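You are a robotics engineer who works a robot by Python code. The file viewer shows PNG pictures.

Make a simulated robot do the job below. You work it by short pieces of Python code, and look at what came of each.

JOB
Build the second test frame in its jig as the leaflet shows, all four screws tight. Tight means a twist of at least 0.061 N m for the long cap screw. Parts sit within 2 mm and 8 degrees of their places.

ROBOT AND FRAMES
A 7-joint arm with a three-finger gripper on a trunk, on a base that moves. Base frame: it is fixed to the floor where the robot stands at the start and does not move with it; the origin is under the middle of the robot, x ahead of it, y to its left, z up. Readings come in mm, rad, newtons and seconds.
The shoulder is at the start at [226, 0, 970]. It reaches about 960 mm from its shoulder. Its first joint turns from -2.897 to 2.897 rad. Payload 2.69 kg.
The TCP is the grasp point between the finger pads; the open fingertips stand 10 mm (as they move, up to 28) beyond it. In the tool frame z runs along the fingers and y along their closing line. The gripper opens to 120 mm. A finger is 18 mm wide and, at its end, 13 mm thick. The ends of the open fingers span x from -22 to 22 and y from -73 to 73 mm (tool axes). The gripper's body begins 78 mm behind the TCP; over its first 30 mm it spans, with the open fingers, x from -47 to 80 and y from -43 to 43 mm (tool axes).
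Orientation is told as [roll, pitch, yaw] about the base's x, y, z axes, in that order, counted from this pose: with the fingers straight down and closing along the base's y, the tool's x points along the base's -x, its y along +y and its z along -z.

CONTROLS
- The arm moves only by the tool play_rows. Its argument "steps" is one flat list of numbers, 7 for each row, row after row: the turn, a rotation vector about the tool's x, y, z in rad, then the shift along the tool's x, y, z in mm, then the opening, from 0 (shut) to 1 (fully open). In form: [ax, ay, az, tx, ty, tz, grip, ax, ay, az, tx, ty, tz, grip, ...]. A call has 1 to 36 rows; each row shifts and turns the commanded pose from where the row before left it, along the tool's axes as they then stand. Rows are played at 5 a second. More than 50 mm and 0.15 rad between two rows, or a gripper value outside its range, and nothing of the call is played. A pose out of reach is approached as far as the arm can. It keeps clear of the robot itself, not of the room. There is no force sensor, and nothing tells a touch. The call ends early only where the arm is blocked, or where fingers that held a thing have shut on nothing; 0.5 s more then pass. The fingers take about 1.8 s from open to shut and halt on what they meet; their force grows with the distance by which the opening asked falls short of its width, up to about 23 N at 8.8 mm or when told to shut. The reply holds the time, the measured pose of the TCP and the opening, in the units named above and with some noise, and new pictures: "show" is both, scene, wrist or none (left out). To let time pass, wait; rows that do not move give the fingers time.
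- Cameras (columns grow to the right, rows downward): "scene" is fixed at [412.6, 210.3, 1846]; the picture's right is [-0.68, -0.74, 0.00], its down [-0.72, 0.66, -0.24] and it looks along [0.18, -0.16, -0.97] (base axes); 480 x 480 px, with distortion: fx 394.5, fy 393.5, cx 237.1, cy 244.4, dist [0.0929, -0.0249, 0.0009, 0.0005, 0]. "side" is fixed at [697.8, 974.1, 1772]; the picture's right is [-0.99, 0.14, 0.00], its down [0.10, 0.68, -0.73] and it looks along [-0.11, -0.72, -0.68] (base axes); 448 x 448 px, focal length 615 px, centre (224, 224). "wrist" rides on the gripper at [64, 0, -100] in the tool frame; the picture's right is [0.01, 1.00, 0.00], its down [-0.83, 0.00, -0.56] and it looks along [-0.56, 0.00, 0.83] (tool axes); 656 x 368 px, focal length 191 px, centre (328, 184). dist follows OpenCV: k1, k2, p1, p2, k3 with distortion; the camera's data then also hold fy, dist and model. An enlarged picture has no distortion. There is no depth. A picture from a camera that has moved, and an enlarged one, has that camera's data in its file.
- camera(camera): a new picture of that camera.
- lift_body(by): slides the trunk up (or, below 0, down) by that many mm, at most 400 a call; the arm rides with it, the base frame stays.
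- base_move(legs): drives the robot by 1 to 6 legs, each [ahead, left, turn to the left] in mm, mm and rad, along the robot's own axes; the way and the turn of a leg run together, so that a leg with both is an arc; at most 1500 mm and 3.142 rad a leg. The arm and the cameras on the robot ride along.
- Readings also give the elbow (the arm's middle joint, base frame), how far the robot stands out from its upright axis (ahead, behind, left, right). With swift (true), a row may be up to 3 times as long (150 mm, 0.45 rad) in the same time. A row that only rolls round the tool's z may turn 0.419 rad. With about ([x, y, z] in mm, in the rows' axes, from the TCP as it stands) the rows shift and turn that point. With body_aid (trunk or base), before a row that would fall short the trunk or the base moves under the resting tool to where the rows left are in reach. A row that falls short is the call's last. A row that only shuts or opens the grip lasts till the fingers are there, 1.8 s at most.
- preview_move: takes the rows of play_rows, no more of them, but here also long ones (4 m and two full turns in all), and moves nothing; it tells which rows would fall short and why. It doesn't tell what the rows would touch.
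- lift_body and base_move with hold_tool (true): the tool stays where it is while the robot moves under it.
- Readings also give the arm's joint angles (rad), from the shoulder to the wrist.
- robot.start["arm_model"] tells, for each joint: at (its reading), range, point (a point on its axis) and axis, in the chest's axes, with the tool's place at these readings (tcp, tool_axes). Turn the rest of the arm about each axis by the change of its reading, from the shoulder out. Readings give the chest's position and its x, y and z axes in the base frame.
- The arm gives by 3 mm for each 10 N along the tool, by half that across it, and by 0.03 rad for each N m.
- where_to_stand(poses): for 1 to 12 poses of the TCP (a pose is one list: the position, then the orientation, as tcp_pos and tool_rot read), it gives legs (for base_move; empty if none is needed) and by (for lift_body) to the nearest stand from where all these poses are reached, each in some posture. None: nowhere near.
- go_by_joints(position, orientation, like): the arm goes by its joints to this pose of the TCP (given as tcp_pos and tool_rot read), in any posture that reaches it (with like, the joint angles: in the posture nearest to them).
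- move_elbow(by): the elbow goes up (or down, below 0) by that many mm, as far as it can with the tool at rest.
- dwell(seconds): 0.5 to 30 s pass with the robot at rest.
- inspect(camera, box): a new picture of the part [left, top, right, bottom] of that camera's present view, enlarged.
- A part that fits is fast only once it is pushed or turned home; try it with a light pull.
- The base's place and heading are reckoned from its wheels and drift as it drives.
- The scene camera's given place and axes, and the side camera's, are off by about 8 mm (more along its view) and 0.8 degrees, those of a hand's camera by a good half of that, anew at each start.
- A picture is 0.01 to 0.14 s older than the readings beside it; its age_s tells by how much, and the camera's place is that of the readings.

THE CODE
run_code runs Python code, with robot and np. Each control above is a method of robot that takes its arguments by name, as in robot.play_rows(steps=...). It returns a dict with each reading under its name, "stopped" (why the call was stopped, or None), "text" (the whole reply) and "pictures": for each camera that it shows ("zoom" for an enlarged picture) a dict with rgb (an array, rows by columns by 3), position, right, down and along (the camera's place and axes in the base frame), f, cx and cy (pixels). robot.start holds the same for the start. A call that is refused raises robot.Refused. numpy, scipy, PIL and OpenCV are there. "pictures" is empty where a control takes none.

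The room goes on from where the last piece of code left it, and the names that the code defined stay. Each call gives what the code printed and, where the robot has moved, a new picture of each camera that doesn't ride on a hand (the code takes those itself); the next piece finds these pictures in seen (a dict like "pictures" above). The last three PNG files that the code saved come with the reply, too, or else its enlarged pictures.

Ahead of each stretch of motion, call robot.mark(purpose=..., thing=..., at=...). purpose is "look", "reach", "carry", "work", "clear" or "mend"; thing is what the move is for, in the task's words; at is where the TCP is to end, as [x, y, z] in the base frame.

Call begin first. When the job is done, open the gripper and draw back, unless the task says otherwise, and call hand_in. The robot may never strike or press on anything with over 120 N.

Request:
begin()

```text
The code runs in /workdir/runs/start0.
t: 0.0
tcp_pos: [362.3, 339.7, 1114.3]
tool_rot: [-0.001, 0.0, 0.0]
grip_width: 120.2
joint angles: [-0.113, 2.122, -0.948, 1.702, -0.869, 2.009, -0.981]
elbow: [518.6, 64.0, 1177.5]
trunk travel left (down, up): [-547.0, 66.0]
robot x, y, heading: [0.3, 1.3, 0.002]
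stands out: [593.0, 306.0, 422.0, 306.0]
chest position: [126.0, 0.5, 970.4]
chest axes: [[1.0, 0.0, 0.0], [0.0, 1.0, 0.0], [0.0, 0.0, 1.0]]
at 0 s; pictures: scene, side
```

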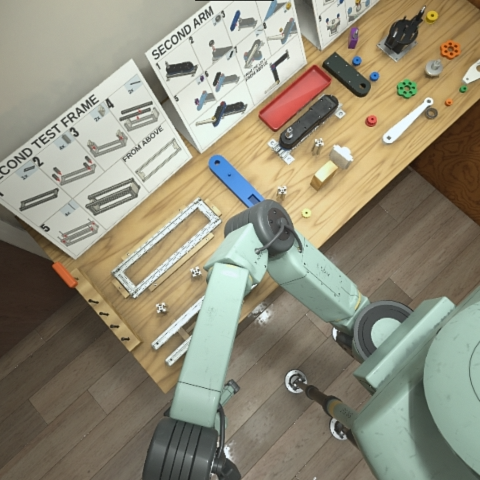

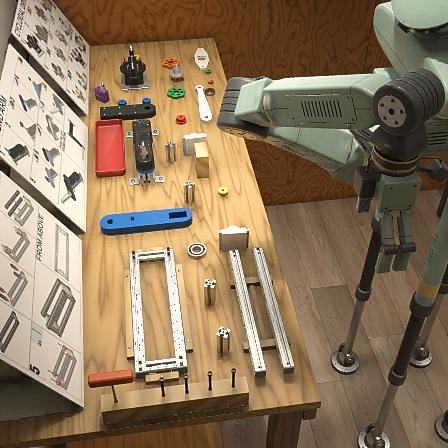

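```python
from PIL import Image
import cv2
print(robot.start.keys())
print(robot.start['text'])
print(robot.start['arm_model'])
def zoom(cam, box, name):
    r = robot.inspect(camera=cam, box=box)
    p = r['pictures']['zoom']
    Image.fromarray(p['rgb']).save(name)
    return p
p=zoom('scene',[0,50,210,260],'a.png'); print(p['rgb'].shape, {k:v for k,v in p.items() if k!='rgb'})
p=zoom('side',[70,220,310,448],'b.png'); print(p['rgb'].shape)
p=zoom('scene',[40,170,260,390],'c.png'); print(p['rgb'].shape)
```

```text
dict_keys(['stopped', 'text', 't', 'tcp_pos', 'tool_rot', 'grip_width', 'joint angles', 'elbow', 'trunk travel left (down, up)', 'robot x, y, heading', 'stands out', 'chest position', 'chest axes', 'pictures', 'arm_model'])
t: 0.0
tcp_pos: [362.3, 339.7, 1114.3]
tool_rot: [-0.001, 0.0, 0.0]
grip_width: 120.2
joint angles: [-0.113, 2.122, -0.948, 1.702, -0.869, 2.009, -0.981]
elbow: [518.6, 64.0, 1177.5]
trunk travel left (down, up): [-547.0, 66.0]
robot x, y, heading: [0.3, 1.3, 0.002]
stands out: [593.0, 306.0, 422.0, 306.0]
chest position: [126.0, 0.5, 970.4]
chest axes: [[1.0, 0.0, 0.0], [0.0, 1.0, 0.0], [0.0, 0.0, 1.0]]
{'at': [-0.11397, 2.12162, -0.94684, 1.70239, -0.869, 2.00922, -0.98122], 'range': [[-2.86234, 2.86234], [-1.15192, 2.16421], [-2.56563, 2.56563], [0.03491, 2.56563], [-2.86234, 2.86234], [-2.00713, 2.00713], [-3.00197, 3.00197]], 'point': [[100.0, 0.0, 100.0], [100.0, 0.0, 0.0], [191.4, 10.5, 56.5], [390.8, 62.1, 206.0], [360.5, 155.7, 275.5], [237.3, 339.8, 379.5], [237.2, 339.9, 309.5]], 'axis': [[0.0, 0.0, -1.0], [0.1137, -0.9935, 0.0], [0.8466, 0.0969, 0.5234], [-0.3556, -0.6287, 0.6916], [-0.5037, 0.7522, 0.4249], [-0.8309, -0.5565, 0.0003], [-0.0005, 0.0002, -1.0]], 'slides': [False, False, False, False, False, False, False], 'tcp':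 [237.1, 339.9, 144.1], 'tool_axes': [[-1.0, -0.0005, 0.0005], [-0.0005, 1.0, 0.0002], [-0.0005, 0.0002, -1.0]]}
(480, 480, 3) {'position': array([ 412.6,  210.3, 1846. ]), 'right': array([-0.6757, -0.7372,  0.    ]), 'down': array([-0.7151,  0.6554, -0.243 ]), 'along': array([ 0.1792, -0.1642, -0.97  ]), 'f': 915.6, 'cx': 538.5, 'cy': 443.7, 'age_s': 0.027}
(448, 448, 3)
(480, 480, 3)
at 0 s; pictures: a.png, b.png, c.png
```

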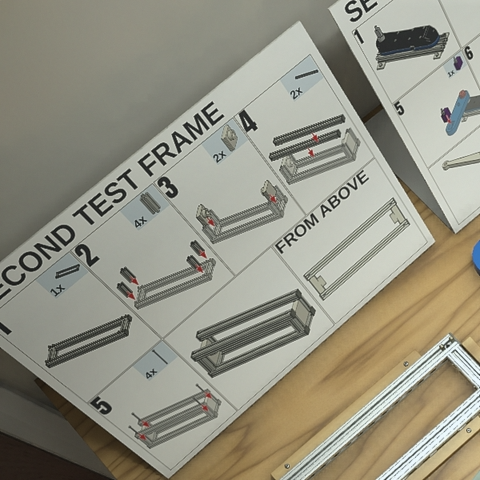

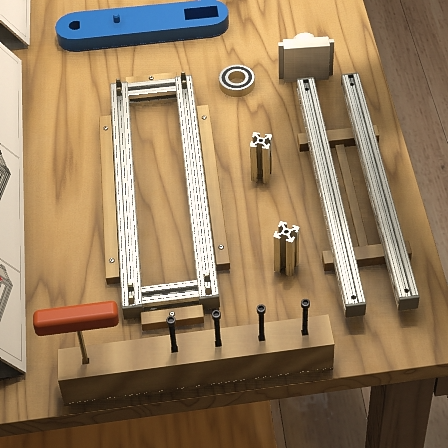

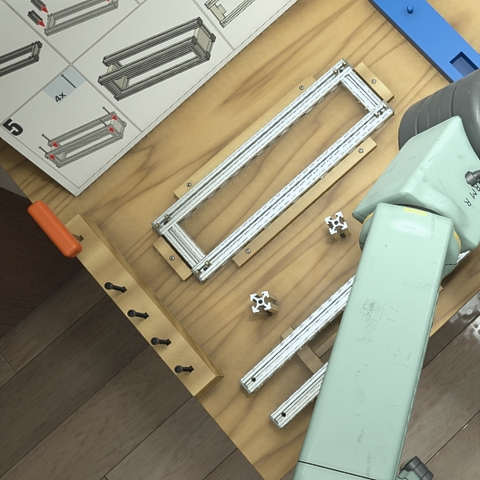

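```python
def zoom2(cam, box, rot=0, scale=2):
    r = robot.inspect(camera=cam, box=box)
    p = r['pictures']['zoom']
    im = Image.fromarray(p['rgb'])
    im = im.resize((int(im.width*scale), int(im.height*scale)), Image.LANCZOS)
    if rot: im = im.rotate(rot, Image.BICUBIC)
    return im,p
im,p=zoom2('scene',[30,125,110,205],-33); im.save('a.png')
im,p=zoom2('scene',[65,95,145,175],-33); im.save('b.png')
im,p=zoom2('scene',[95,65,175,145],-33); im.save('c.png')
```

```text
at 0 s; pictures: a.png, b.png, c.png
```

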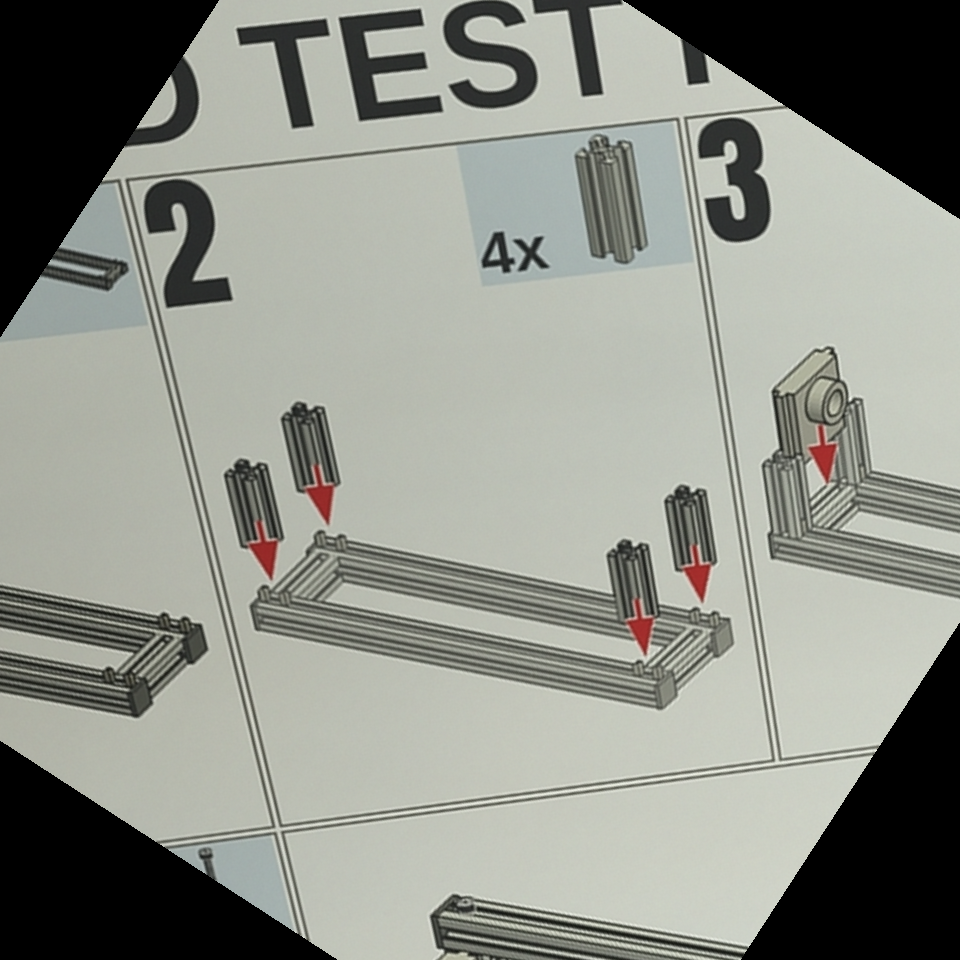

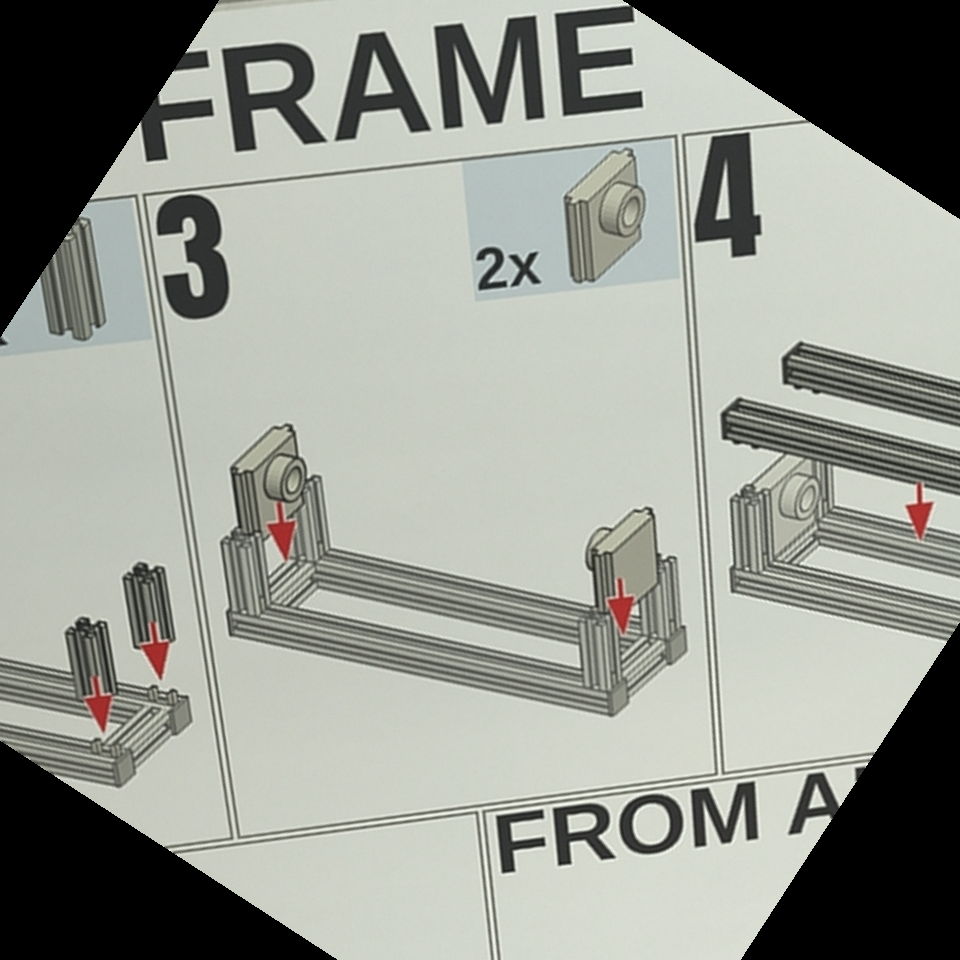

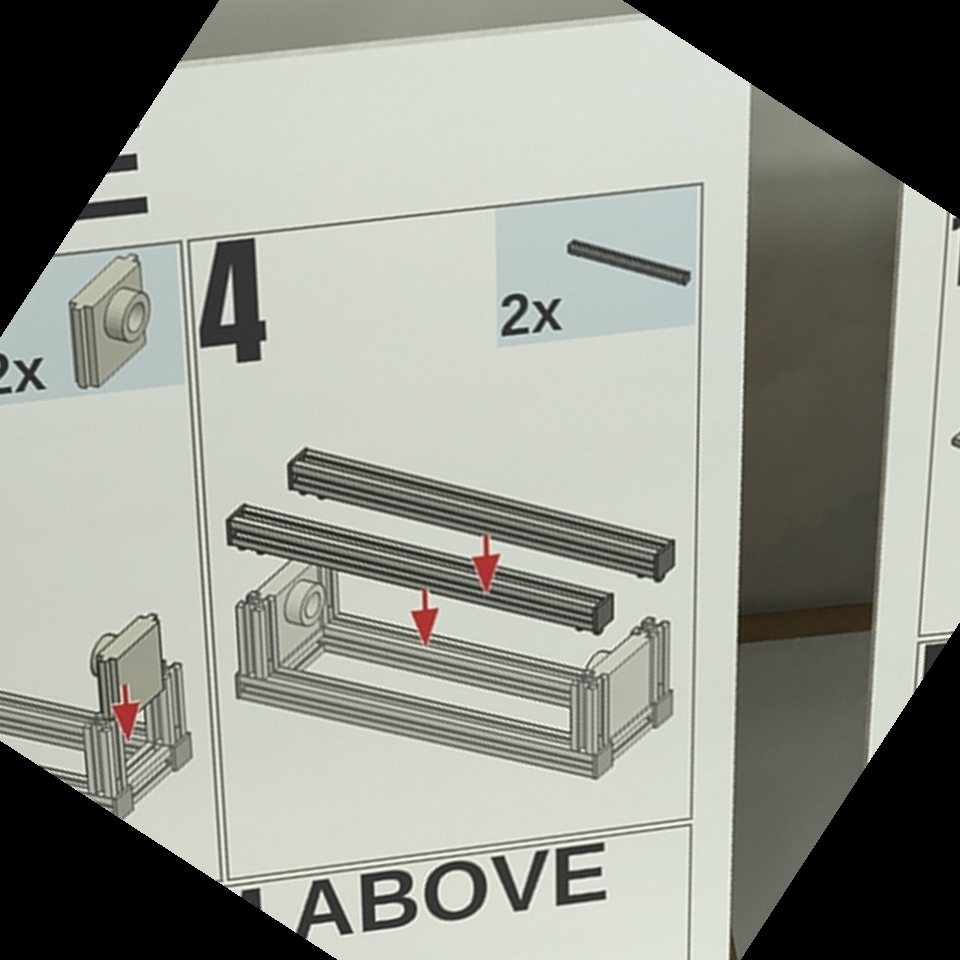

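```python
im,p=zoom2('scene',[35,185,115,265],-33); im.save('a.png')
im,p=zoom2('scene',[75,160,150,235],-33); im.save('b.png')
im,p=zoom2('scene',[118,118,198,198],-33); im.save('c.png')
```

```text
at 0 s; pictures: a.png, b.png, c.png
```

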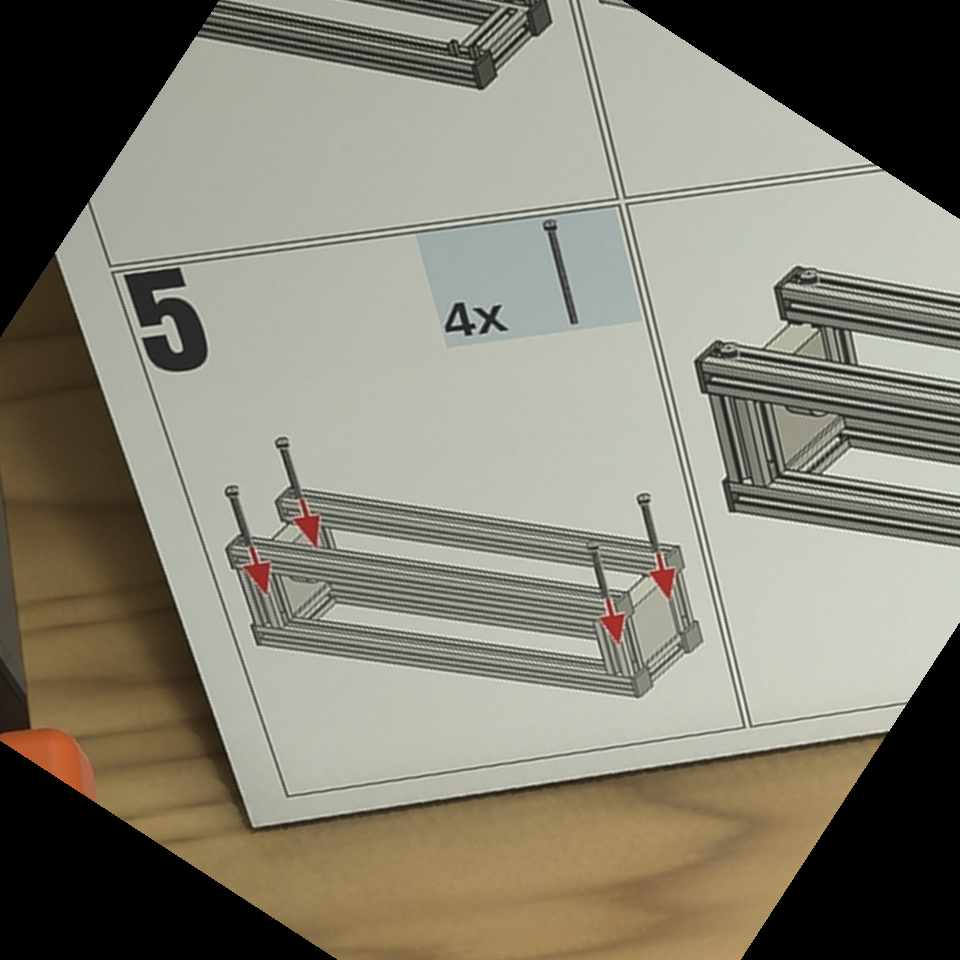

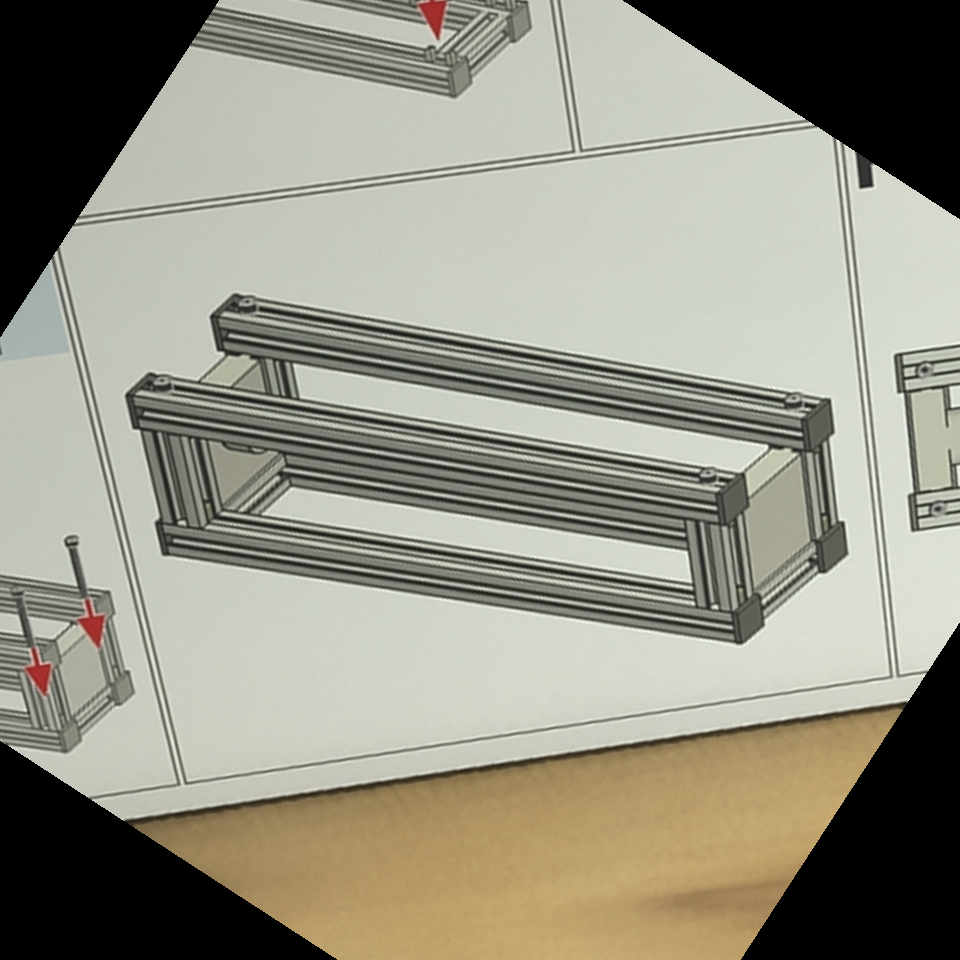

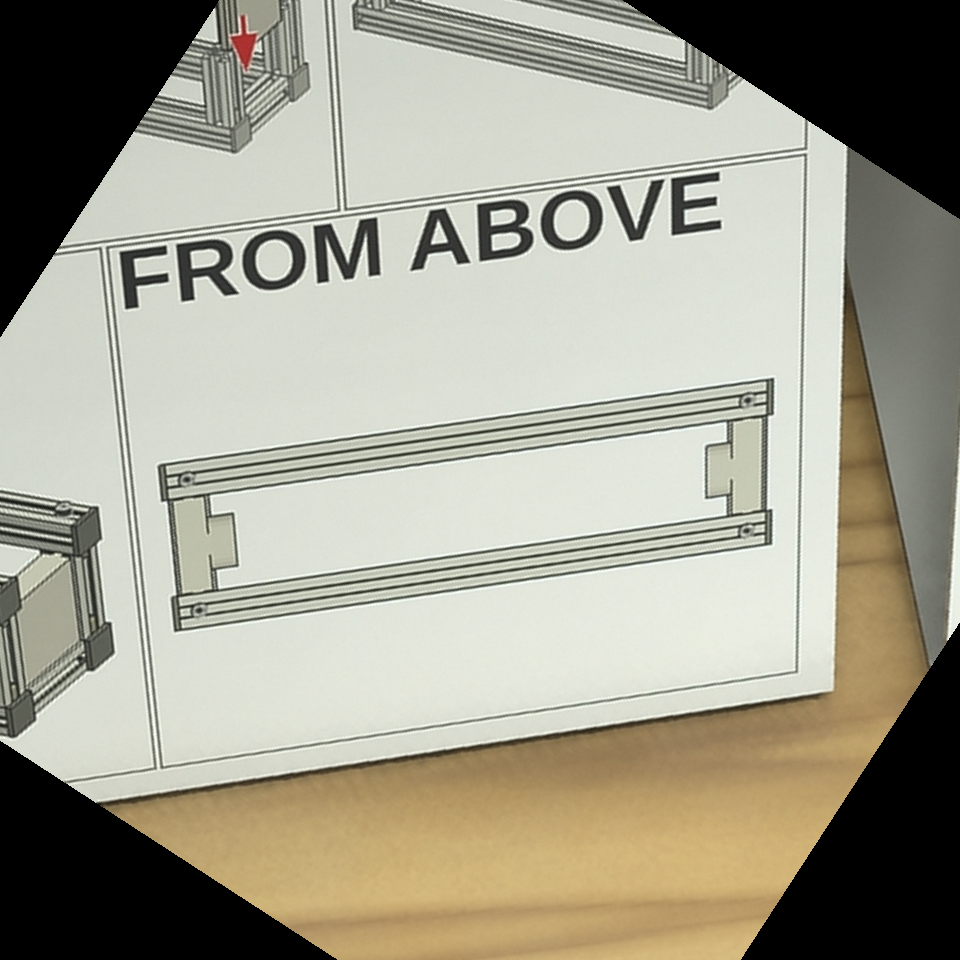

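```python
im,p=zoom2('side',[120,235,195,310]); im.save('a.png')
im,p=zoom2('side',[125,330,200,405]); im.save('b.png')
im,p=zoom2('side',[195,215,270,290]); im.save('c.png')
```

```text
at 0 s; pictures: a.png, b.png, c.png
```

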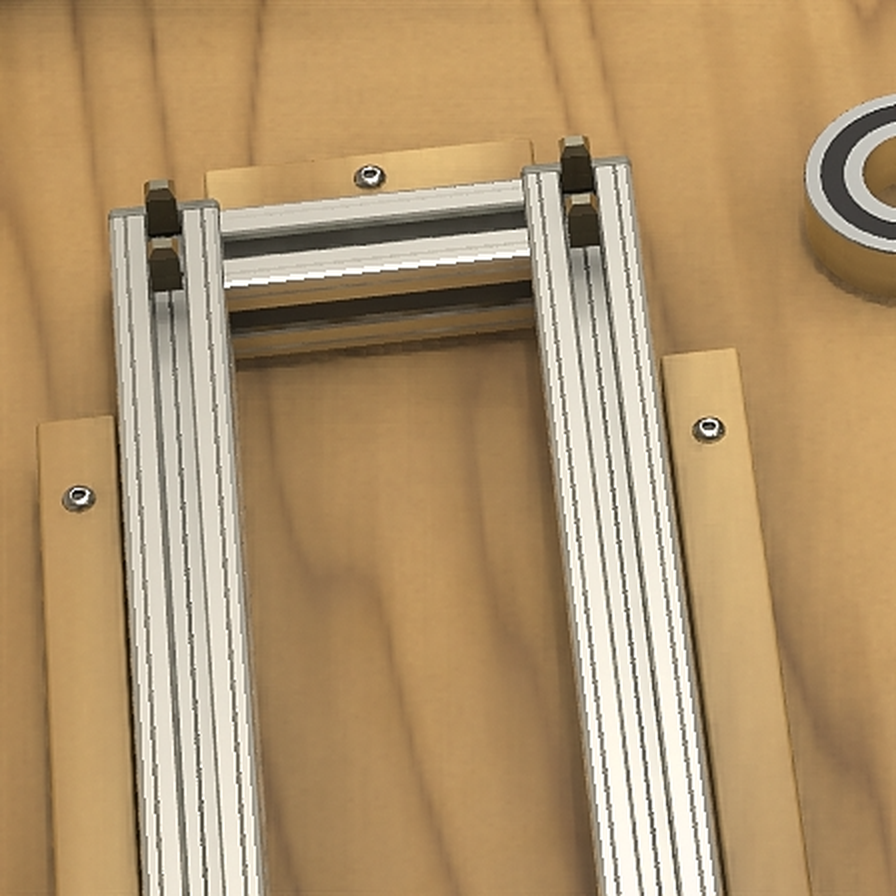

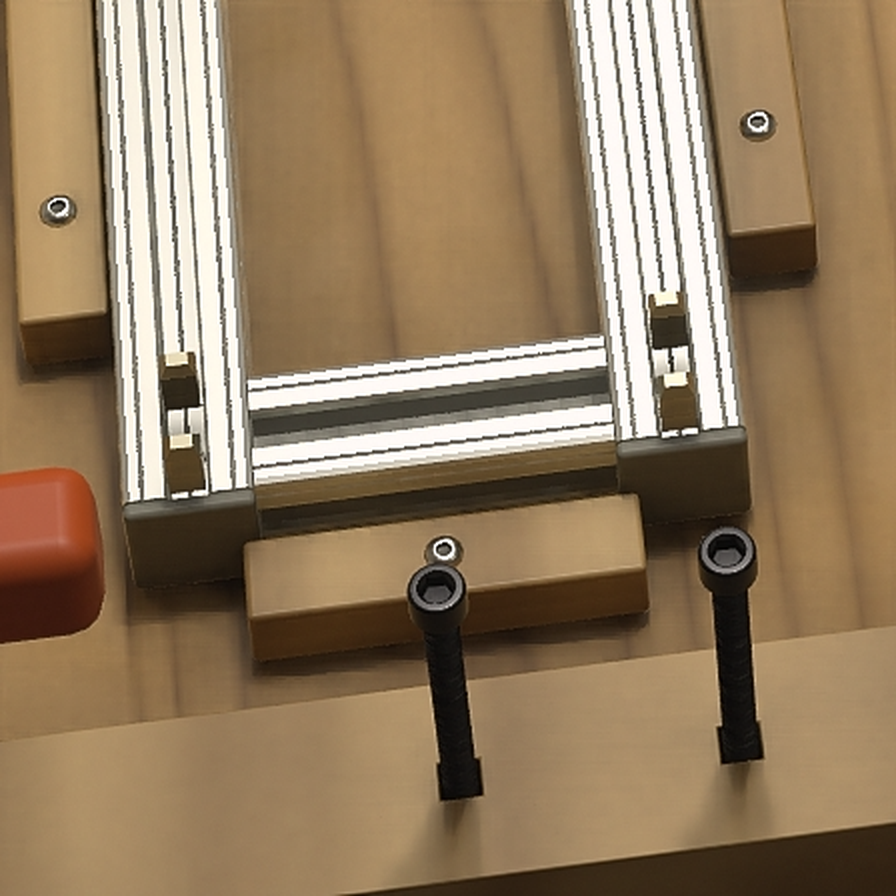

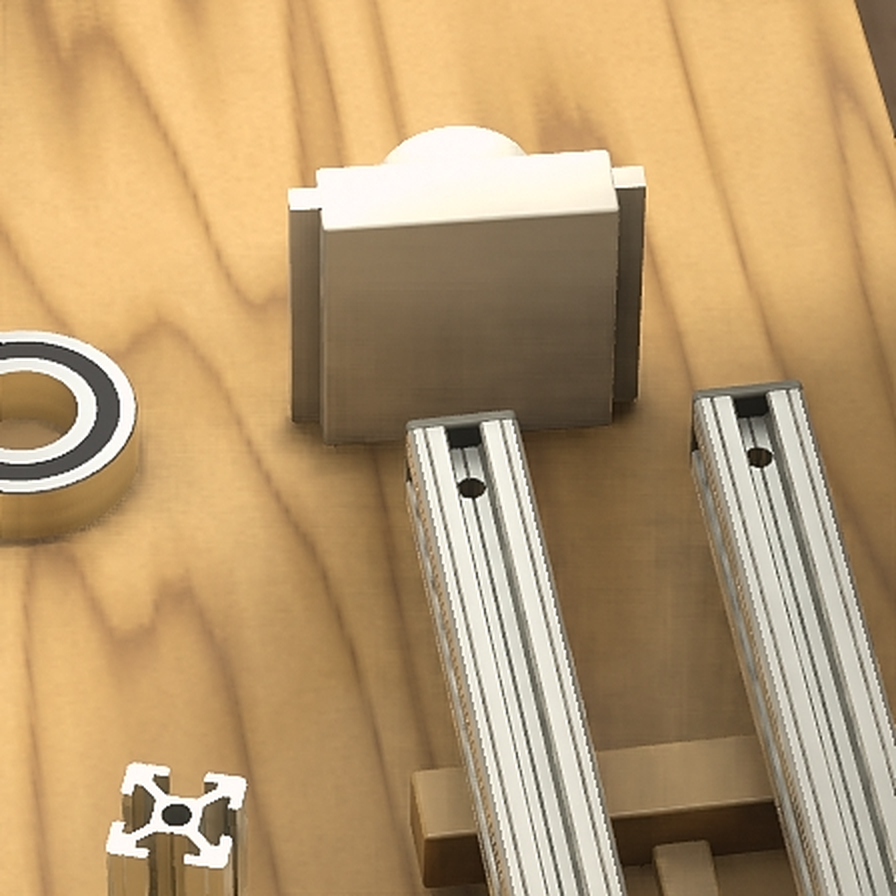

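```python
im,p=zoom2('side',[155,125,235,205]); im.save('a.png')
im,p=zoom2('scene',[270,130,360,220]); im.save('b.png')
im,p=zoom2('side',[200,315,300,415]); im.save('c.png')
```

```text
at 0 s; pictures: a.png, b.png, c.png
```

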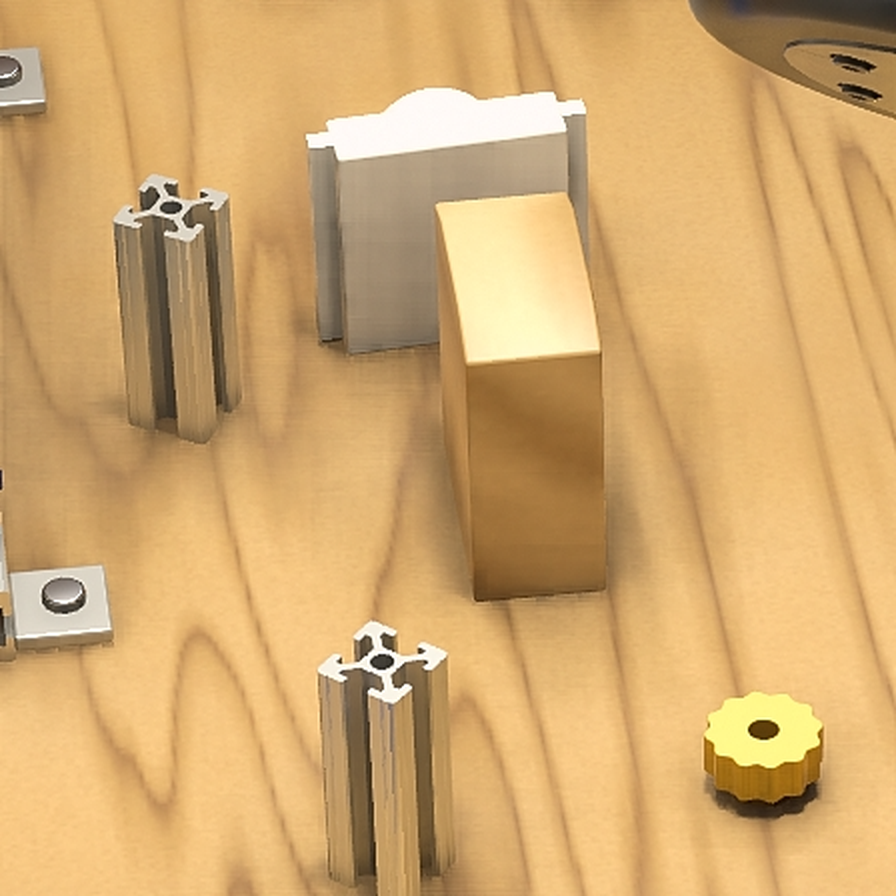

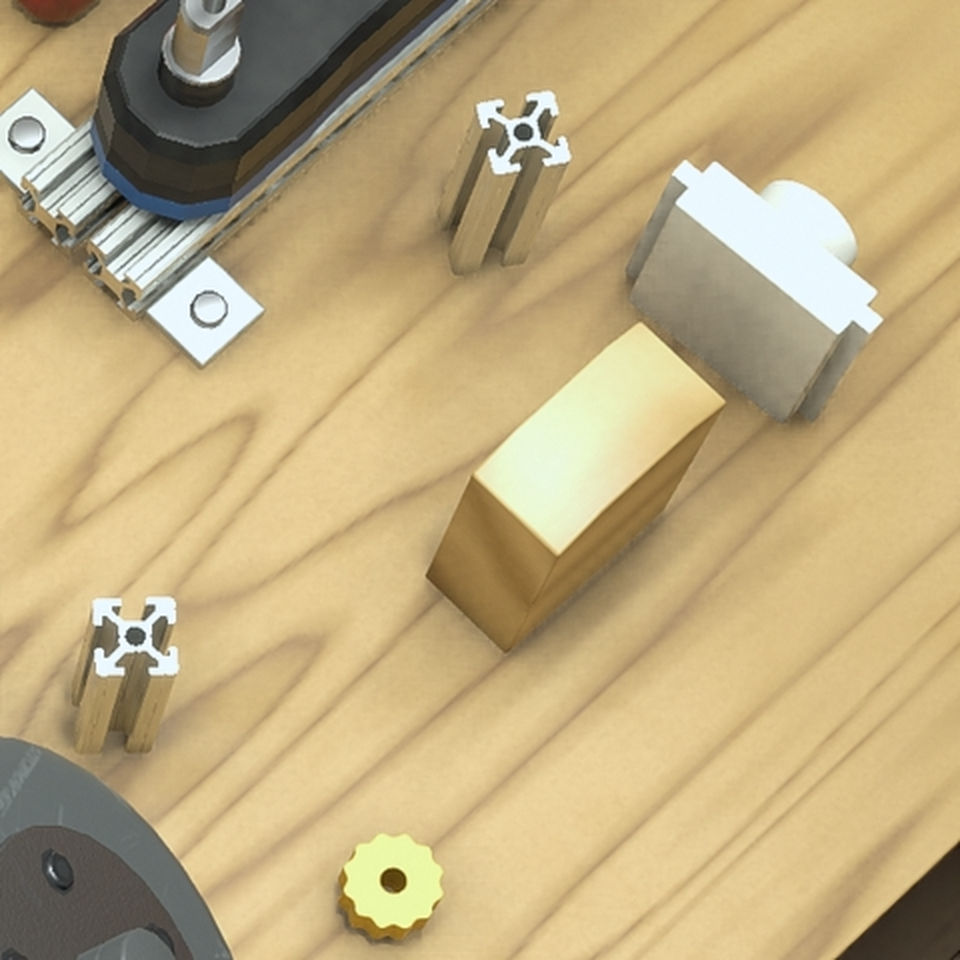

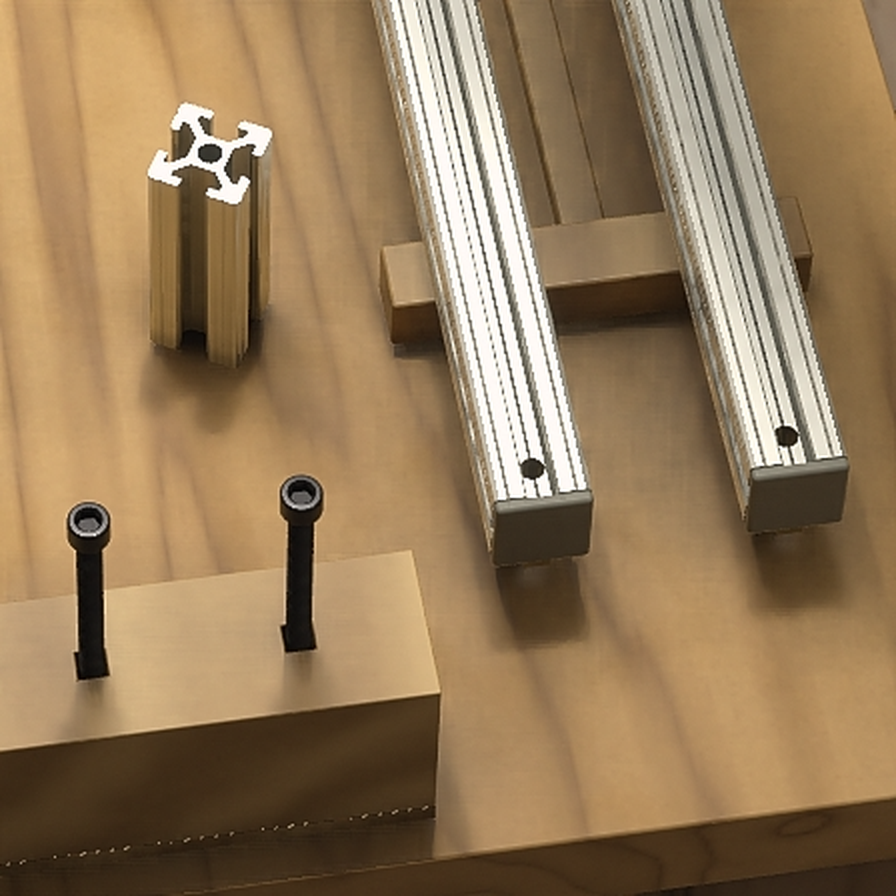

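```python
im,p=zoom2('side',[75,350,165,440]); im.save('a.png')
im,p=zoom2('side',[330,150,448,280]); im.save('b.png')
r=robot.camera(camera='wrist'); p=r['pictures']['wrist']; print({k:v for k,v in p.items() if k!='rgb'})
Image.fromarray(p['rgb']).resize((1312,736),Image.LANCZOS).save('c.png')
for c in ['scene','side']:
    print({k:v for k,v in robot.start['pictures'][c].items() if k!='rgb'})
print(r['text'])
```

```text
{'position': array([ 298.6,  339.4, 1213.4]), 'right': array([-5.5e-03,  1.0e+00,  6.0e-04]), 'down': array([0.8311, 0.0042, 0.556 ]), 'along': array([ 0.556 ,  0.0036, -0.8311]), 'f': 191.2, 'cx': 328.0, 'cy': 184.0, 'age_s': 0.04}
{'position': array([ 412.6,  210.3, 1846. ]), 'right': array([-0.6757, -0.7372,  0.    ]), 'down': array([-0.7151,  0.6554, -0.243 ]), 'along': array([ 0.1792, -0.1642, -0.97  ]), 'f': 394.5, 'cx': 237.1, 'cy': 244.4, 'fy': 393.5, 'dist': array([ 0.0929, -0.0249,  0.0009,  0.0005,  0.    ]), 'model': 'radial', 'age_s': 0.027}
{'position': array([ 697.8,  974.1, 1772. ]), 'right': array([-0.9895,  0.1445,  0.    ]), 'down': array([ 0.0987,  0.6758, -0.7304]), 'along': array([-0.1055, -0.7227, -0.683 ]), 'f': 615.4, 'cx': 224.0, 'cy': 224.0, 'age_s': 0.041}
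taken
at 0 s; pictures: a.png, b.png, c.png
```

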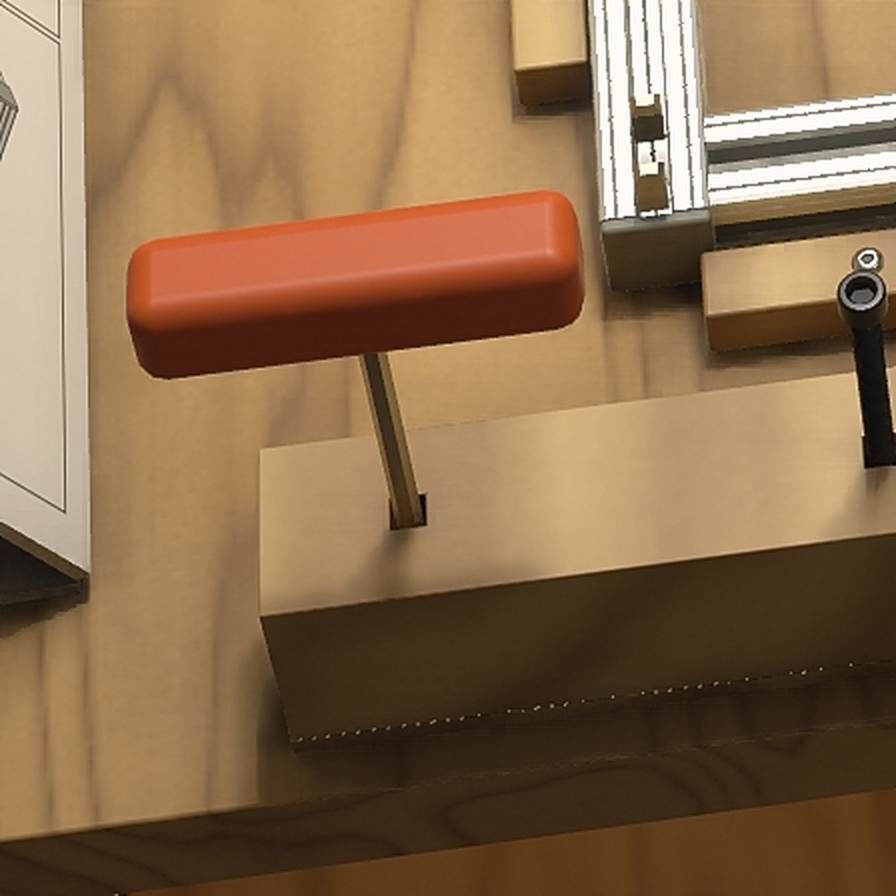

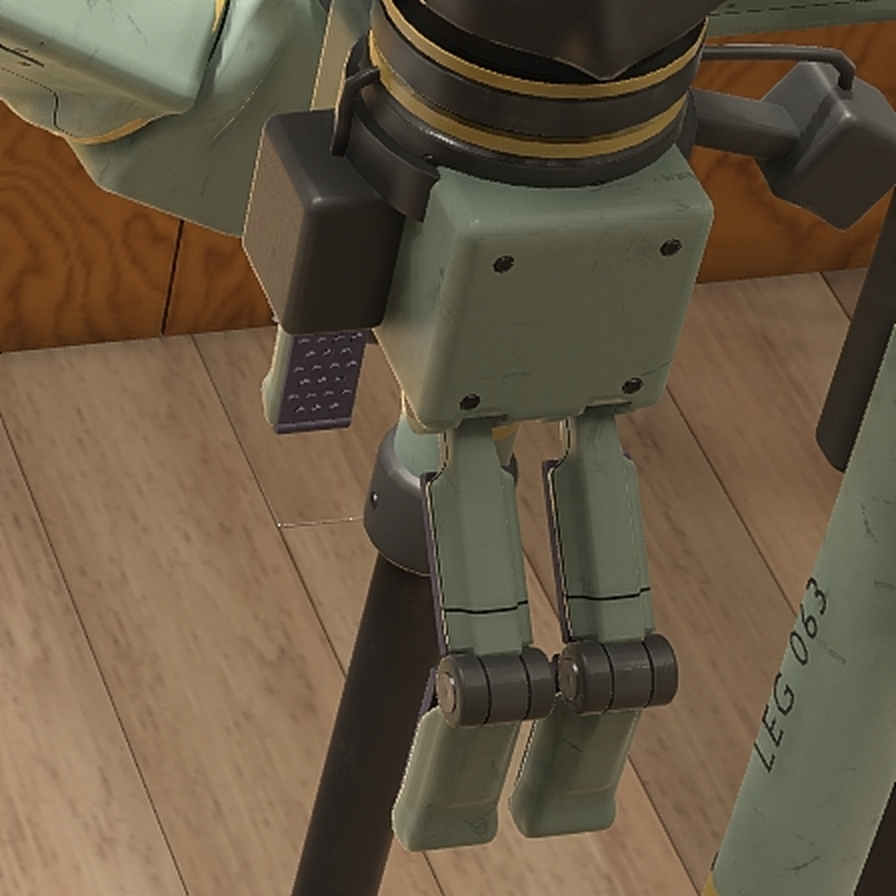

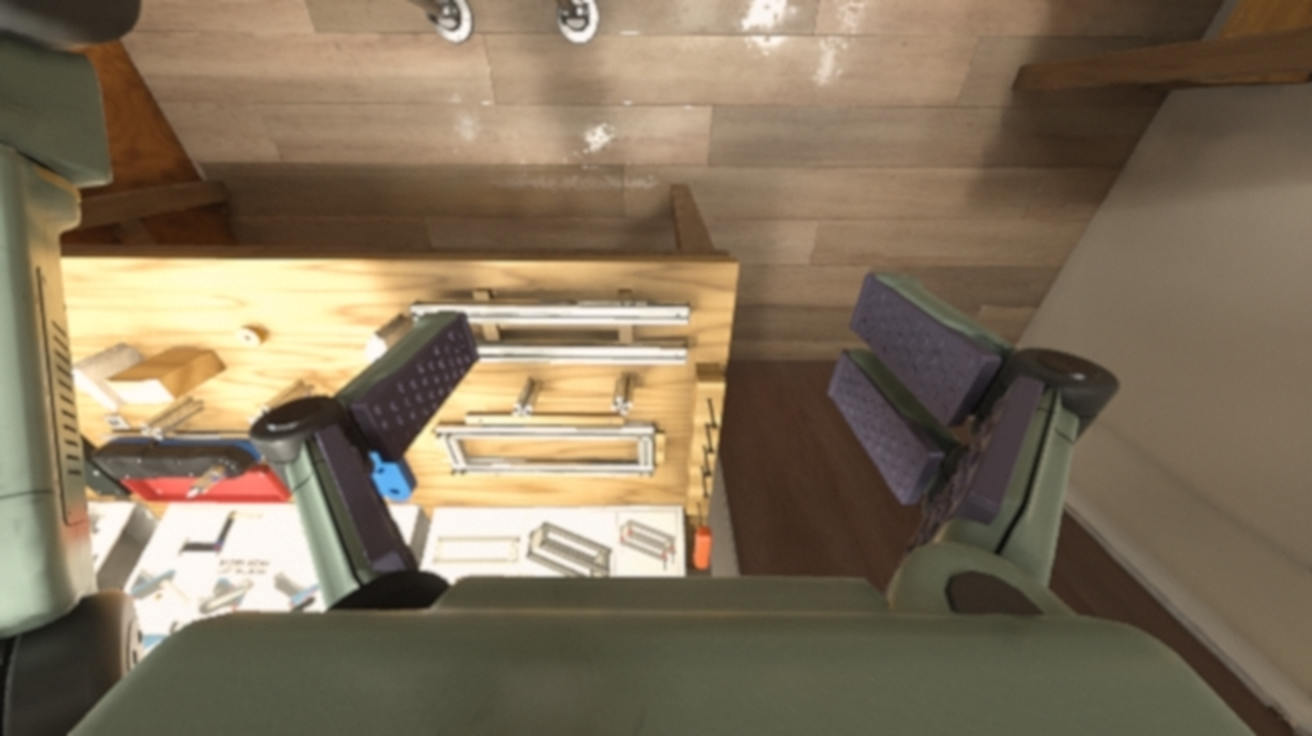

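```python
import time, pickle
from scipy.spatial.transform import Rotation as Rot
from scipy.optimize import least_squares
from PIL import ImageDraw
np.set_printoptions(precision=3, suppress=True, linewidth=160)
def meta(p): return {k:v for k,v in p.items() if k!='rgb'}
t=time.time()
for cam,box in [('scene',[100,240,180,320]),('scene',[160,180,240,260]),('side',[120,235,195,310]),('side',[120.5,235.5,195.2,310.2]),('wrist',[250,150,360,212]),('wrist',[250,150,311,211]),('scene',[100,240,140,280])]:
    r=robot.inspect(camera=cam,box=box); p=r['pictures']['zoom']; print(cam,p['rgb'].shape,meta(p), time.time()-t)
print(r['text'], r.keys())
```

```text
scene (480, 480, 3) {'position': array([ 412.6,  210.3, 1846. ]), 'right': array([-0.676, -0.737,  0.   ]), 'down': array([-0.715,  0.655, -0.243]), 'along': array([ 0.179, -0.164, -0.97 ]), 'f': 2372.7, 'cx': 818.9, 'cy': 26.6, 'age_s': 0.027} 0.6293172836303711
scene (480, 480, 3) {'position': array([ 412.6,  210.3, 1846. ]), 'right': array([-0.676, -0.737,  0.   ]), 'down': array([-0.715,  0.655, -0.243]), 'along': array([ 0.179, -0.164, -0.97 ]), 'f': 2365.7, 'cx': 461.6, 'cy': 386.2, 'age_s': 0.027} 1.1218817234039307
side (448, 448, 3) {'position': array([ 697.8,  974.1, 1772. ]), 'right': array([-0.99 ,  0.144,  0.   ]), 'down': array([ 0.099,  0.676, -0.73 ]), 'along': array([-0.105, -0.723, -0.683]), 'f': 3676.2, 'cx': 621.2, 'cy': -65.7, 'age_s': 0.041} 1.3307533264160156
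side (448, 448, 3) {'position': array([ 697.8,  974.1, 1772. ]), 'right': array([-0.99 ,  0.144,  0.   ]), 'down': array([ 0.099,  0.676, -0.73 ]), 'along': array([-0.105, -0.723, -0.683]), 'f': 3691.0, 'cx': 620.7, 'cy': -69.0, 'age_s': 0.041} 1.6537284851074219
wrist (368, 656, 3) {'position': array([ 298.6,  339.4, 1213.4]), 'right': array([-0.005,  1.   ,  0.001]), 'down': array([0.831, 0.004, 0.556]), 'along': array([ 0.556,  0.004, -0.831]), 'f': 1135.0, 'cx': 464.5, 'cy': 201.8, 'age_s': 0.04} 2.049607038497925
wrist (368, 656, 3) {'position': array([ 298.6,  339.4, 1213.4]), 'right': array([-0.005,  1.   ,  0.001]), 'down': array([0.831, 0.004, 0.556]), 'along': array([ 0.556,  0.004, -0.831]), 'f': 1153.6, 'cx': 614.6, 'cy': 205.1, 'age_s': 0.04} 2.5034587383270264
scene (480, 480, 3) {'position': array([ 412.6,  210.3, 1846. ]), 'right': array([-0.676, -0.737,  0.   ]), 'down': array([-0.715,  0.655, -0.243]), 'along': array([ 0.179, -0.164, -0.97 ]), 'f': 4745.4, 'cx': 1636.9, 'cy': 53.3, 'age_s': 0.027} 2.9463682174682617
12.03 times; it has an f, cx and cy of its own dict_keys(['stopped', 'text', '12.03 times; it has an f, cx and cy of its own', 'pictures'])
at 0 s; pictures: 024_zoom.png, 025_zoom.png, 026_zoom.png
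```

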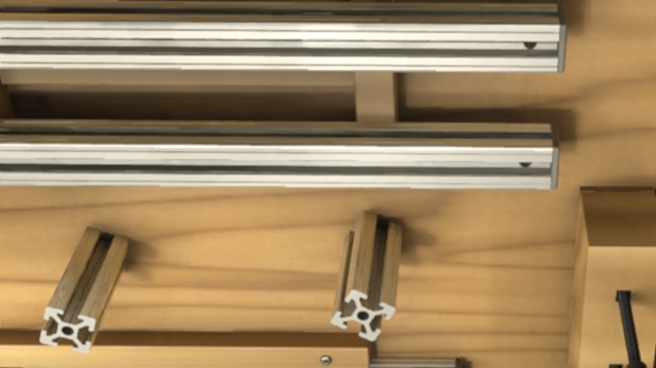

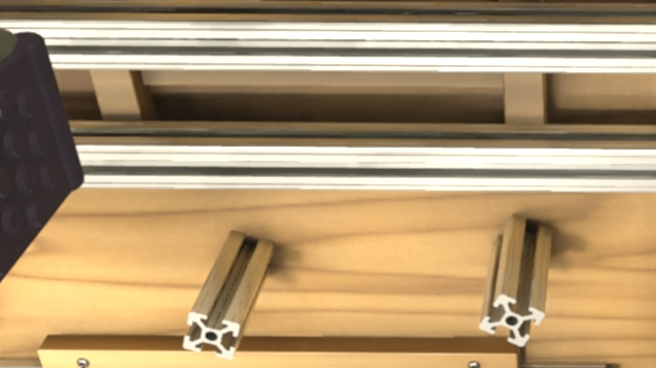

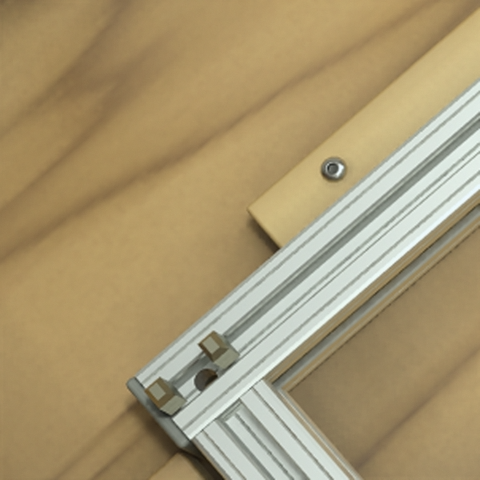

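```python
def camR(p):
    R=np.array([p['right'],p['down'],p['along']]).T
    U,S,Vt=np.linalg.svd(R); return U@Vt
def nrm(p,px): return np.array([(px[0]-p['cx'])/p['f'],(px[1]-p['cy'])/p['f']])
def rayd(R,uv):
    d=R@np.array([uv[0],uv[1],1.0]); return d/np.linalg.norm(d)
def tri(rays):
    A=np.zeros((3,3));b=np.zeros(3)
    for o,d in rays:
        M=np.eye(3)-np.outer(d,d);A+=M;b+=M@o
    X=np.linalg.solve(A,b)
    return X,[np.linalg.norm(np.cross(X-o,d)) for o,d in rays]
NOM={c:(np.array(robot.start['pictures'][c]['position']),camR(robot.start['pictures'][c])) for c in ['scene','side']}
ps=robot.inspect(camera='scene',box=[40,170,260,390])['pictures']['zoom']
pd=robot.inspect(camera='side',box=[70,220,310,448])['pictures']['zoom']
ps2=robot.inspect(camera='scene',box=[270,130,360,220])['pictures']['zoom']
pd2=robot.inspect(camera='side',box=[155,125,235,205])['pictures']['zoom']
pairs={'postB':((336,223),(261,140)),'postA':((261,302),(286,231)),
's1':((109,286),(171,319)),'s2':((132,313),(216,313)),'s3':((155,341),(261,308)),'s4':((178,369),(306,302)),
'jFL':((189,185),(111,260)),'jFR':((301,88),(105,128)),'jNR':((362,152),(204,117)),'jNL':((249,251),(220,247)),'jL':((172,258),(172,314)),'jR':((374,82),(151,78)),
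'r1L':((254,380),(353,297)),'r2L':((284,415),(406,291))}
rough={}
for k,(a,b) in pairs.items(): rough[k]={'scene':nrm(ps,a),'side':nrm(pd,b)}
s=2
for k,(a,b) in {'postC':((135,636),(382,661)),'postD':((523,131),(171,208)),'yel':((394,880),(763,729)),'rivet':((209,308),(63,592)),'blockbot':((508,652),(606,588)),'blockbot2':((426,576),(475,600)),'pl2a':((678,206),(337,160)),'pl2b':((839,334),(566,131))}.items():
    rough[k]={'scene':nrm(ps2,np.array(a)/s),'side':nrm(pd2,np.array(b)/s)}
P0={}
for k,v in rough.items():
    X,e=tri([(NOM[c][0],rayd(NOM[c][1],v[c])) for c in v]); P0[k]=X; print(k,X,np.round(e,2))
Image.new('RGB',(8,8)).save('a.png')
```

```text
postB [611.257 169.441 857.311] [2.69 2.69]
postA [601.255 291.05  856.996] [1.73 1.73]
s1 [719.337 399.19  894.884] [1.78 1.78]
s2 [679.436 398.657 894.543] [1.72 1.72]
s3 [639.306 398.876 893.822] [1.71 1.71]
s4 [599.124 398.904 894.587] [2.02 2.02]
jFL [776.64  268.728 814.179] [2.49 2.49]
jFR [778.268  87.548 813.901] [3.53 3.53]
jNR [666.064  85.48  811.441] [2.49 2.49]
jNL [666.1   266.601 810.885] [2.12 2.12]
jL [720.66  339.832 813.165] [2.68 2.68]
jR [722.832  14.542 812.109] [3.64 3.64]
r1L [545.033 355.834 826.824] [1.38 1.38]
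r2L [492.683 355.632 825.385] [1.43 1.43]
postC [ 620.958 -146.357  855.357] [4.24 4.24]
postD [ 652.384 -316.685  854.462] [5.4 5.4]
yel [ 537.496 -165.061  810.863] [4.02 4.02]
rivet [ 685.251 -244.541  803.904] [5.1 5.1]
blockbot [ 563.385 -237.296  796.029] [4.61 4.61]
blockbot2 [ 593.171 -236.151  797.007] [4.56 4.56]
pl2a [ 612.149 -333.118  851.457] [4.37 4.37]
pl2b [ 559.023 -337.815  850.903] [4.77 4.77]
at 0 s; pictures: a.png
```

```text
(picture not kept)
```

```python
R0=np.diag([-1.,1,-1])
def rotm(rpy): return Rot.from_euler('xyz',rpy).as_matrix()@R0
def rpy_of(R): return Rot.from_matrix(R@R0.T).as_euler('xyz')
AM=robot.start['arm_model']
def fk(q,chest=(126,0,970.4)):
    T=np.eye(4); pts=[]
    for i in range(7):
        a=np.array(AM['axis'][i]);a=a/np.linalg.norm(a);p=np.array(AM['point'][i])
        pts.append((T@np.r_[p,1])[:3]+chest)
        Ri=Rot.from_rotvec(a*(q[i]-AM['at'][i])).as_matrix()
        Ti=np.eye(4);Ti[:3,:3]=Ri;Ti[:3,3]=p-Ri@p
        T=T@Ti
    return (T@np.r_[AM['tcp'],1])[:3]+chest, T[:3,:3]@np.array(AM['tool_axes']).T, np.array(pts)
print(fk(robot.start['joint angles']))
pk=tri([(NOM['scene'][0],rayd(NOM['scene'][1],nrm(ps,(52,228)))),(NOM['side'][0],rayd(NOM['side'][1],nrm(pd,(76,311))))]);print('key top',pk)
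poses=[[601,291,870,0,0,0],[652,-317,870,0,0,0],[585,-343,870,0,0,0],[493,215,840,0,0,-1.57],[790,399,930,0,0,0],[790,399,990,0,0,0],[759,317,1040,0,0,0],[683,37,1040,0,0,0],[545,35,870,0,0,0]]
r=robot.where_to_stand(poses=poses);print(r['text'])
```

```text
(array([ 363.597,  339.912, 1114.324]), array([[-1.   ,  0.002, -0.   ],
       [ 0.002,  1.   , -0.   ],
       [ 0.   , -0.   , -1.   ]]), array([[ 226.   ,    0.   , 1070.4  ],
       [ 226.   ,    0.   ,  970.4  ],
       [ 317.389,   10.409, 1026.935],
       [ 516.797,   61.835, 1176.484],
       [ 486.653,  155.546, 1245.902],
       [ 363.768,  339.957, 1349.724],
       [ 363.677,  340.014, 1279.724]]))
key top (array([798.896, 400.214, 927.026]), [np.float64(2.418389056508223), np.float64(2.4183890565084405)])
legs: [[75.0, 0.0, 0.0], [0.0, 0.0, 0.262]]
by: 0.0
at 0 s; pictures: scene, side
```

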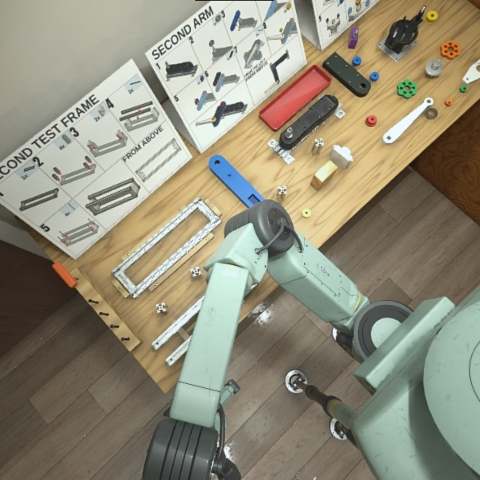

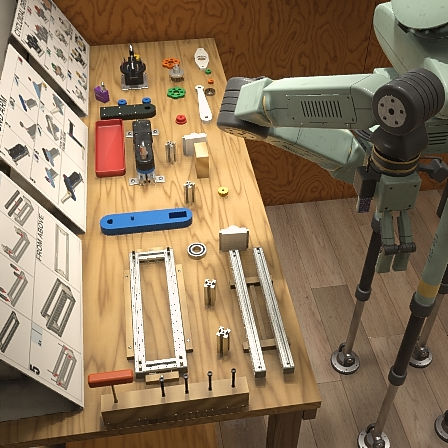

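```python
SZ={'scene':(480,480),'side':(448,448),'wrist':(656,368)}
def uv2native(cam,uv):
    x,y=uv
    if cam=='scene':
        k1,k2,p1,p2,_=[0.0929,-0.0249,0.0009,0.0005,0]; r2=x*x+y*y; k=1+k1*r2+k2*r2*r2
        xd=x*k+2*p1*x*y+p2*(r2+2*x*x); yd=y*k+p1*(r2+2*y*y)+2*p2*x*y
        return np.array([394.5*xd+237.1,393.5*yd+244.4])
    if cam=='side': return np.array([615.4*x+224,615.4*y+224])
    return np.array([191.2*x+328,191.2*y+184])
def zoom_uv(cam,uv,z=6):
    c=uv2native(cam,uv); W,H=SZ[cam]; w,h=W/z,H/z
    l=np.clip(c[0]-w/2,0,W-w); t=np.clip(c[1]-h/2,0,H-h)
    p=robot.inspect(camera=cam,box=[float(l),float(t),float(l+w),float(t+h)])['pictures']['zoom']; p['cam']=cam
    return p
def projuv(C,X):
    q=(np.asarray(X,float)-C[0])@C[1]; return q[...,:2]/q[...,2:3]
def uv2px(p,uv): return np.asarray(uv)*p['f']+np.array([p['cx'],p['cy']])
def crop(p,uv,half,out):
    # virtual picture centred on uv, half width in px of p
    hw,hh=(half,half) if np.isscalar(half) else half
    s=out/(2*hw); oh=int(round(2*hh*s)); c=uv2px(p,uv)
    M=np.array([[1/s,0,c[0]-hw+0.5/s-0.5],[0,1/s,c[1]-hh+0.5/s-0.5]])
    im=cv2.warpAffine(p['rgb'],M,(out,oh),flags=cv2.INTER_CUBIC|cv2.WARP_INVERSE_MAP)
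    q=dict(p); q['rgb']=im; q['f']=p['f']*s; q['cx']=(p['cx']-(c[0]-hw))*s; q['cy']=(p['cy']-(c[1]-hh))*s
    return q
def tile(ims,cols,labels=None,cross=False):
    h=max(i.shape[0] for i in ims); w=max(i.shape[1] for i in ims); rows=(len(ims)+cols-1)//cols
    o=np.zeros((rows*h,cols*w,3),np.uint8)
    for i,im in enumerate(ims):
        im=np.ascontiguousarray(im.copy()); hh,ww=im.shape[:2]
        if cross:
            im[hh//2-1:hh//2+1,ww//2-1:ww//2+1]=(255,0,0)
            for a in (slice(0,ww//8),slice(ww-ww//8,ww)): im[hh//2,a]=(255,0,0)
            for a in (slice(0,hh//8),slice(hh-hh//8,hh)): im[a,ww//2]=(255,0,0)
        if labels: cv2.putText(im,labels[i],(3,14),0,0.45,(0,255,255),1,cv2.LINE_AA)
        o[(i//cols)*h:(i//cols)*h+hh,(i%cols)*w:(i%cols)*w+ww]=im
    return o
def save(im,name): Image.fromarray(im).save(name)
LM=['postA','postB','postC','postD','s1','s2','s3','s4','jFL','jFR','jNR','jNL','jL','jR','yel']
PICS0={}
for cam,fn in (('scene','a.png'),('side','b.png')):
    ims=[]
    for k in LM:
        p=zoom_uv(cam,rough[k][cam]); PICS0[cam,k]=p
        ims.append(crop(p,rough[k][cam],20,240)['rgb'])
    save(tile(ims,5,LM,True),fn)
```

```text
at 0 s; pictures: a.png, b.png
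```

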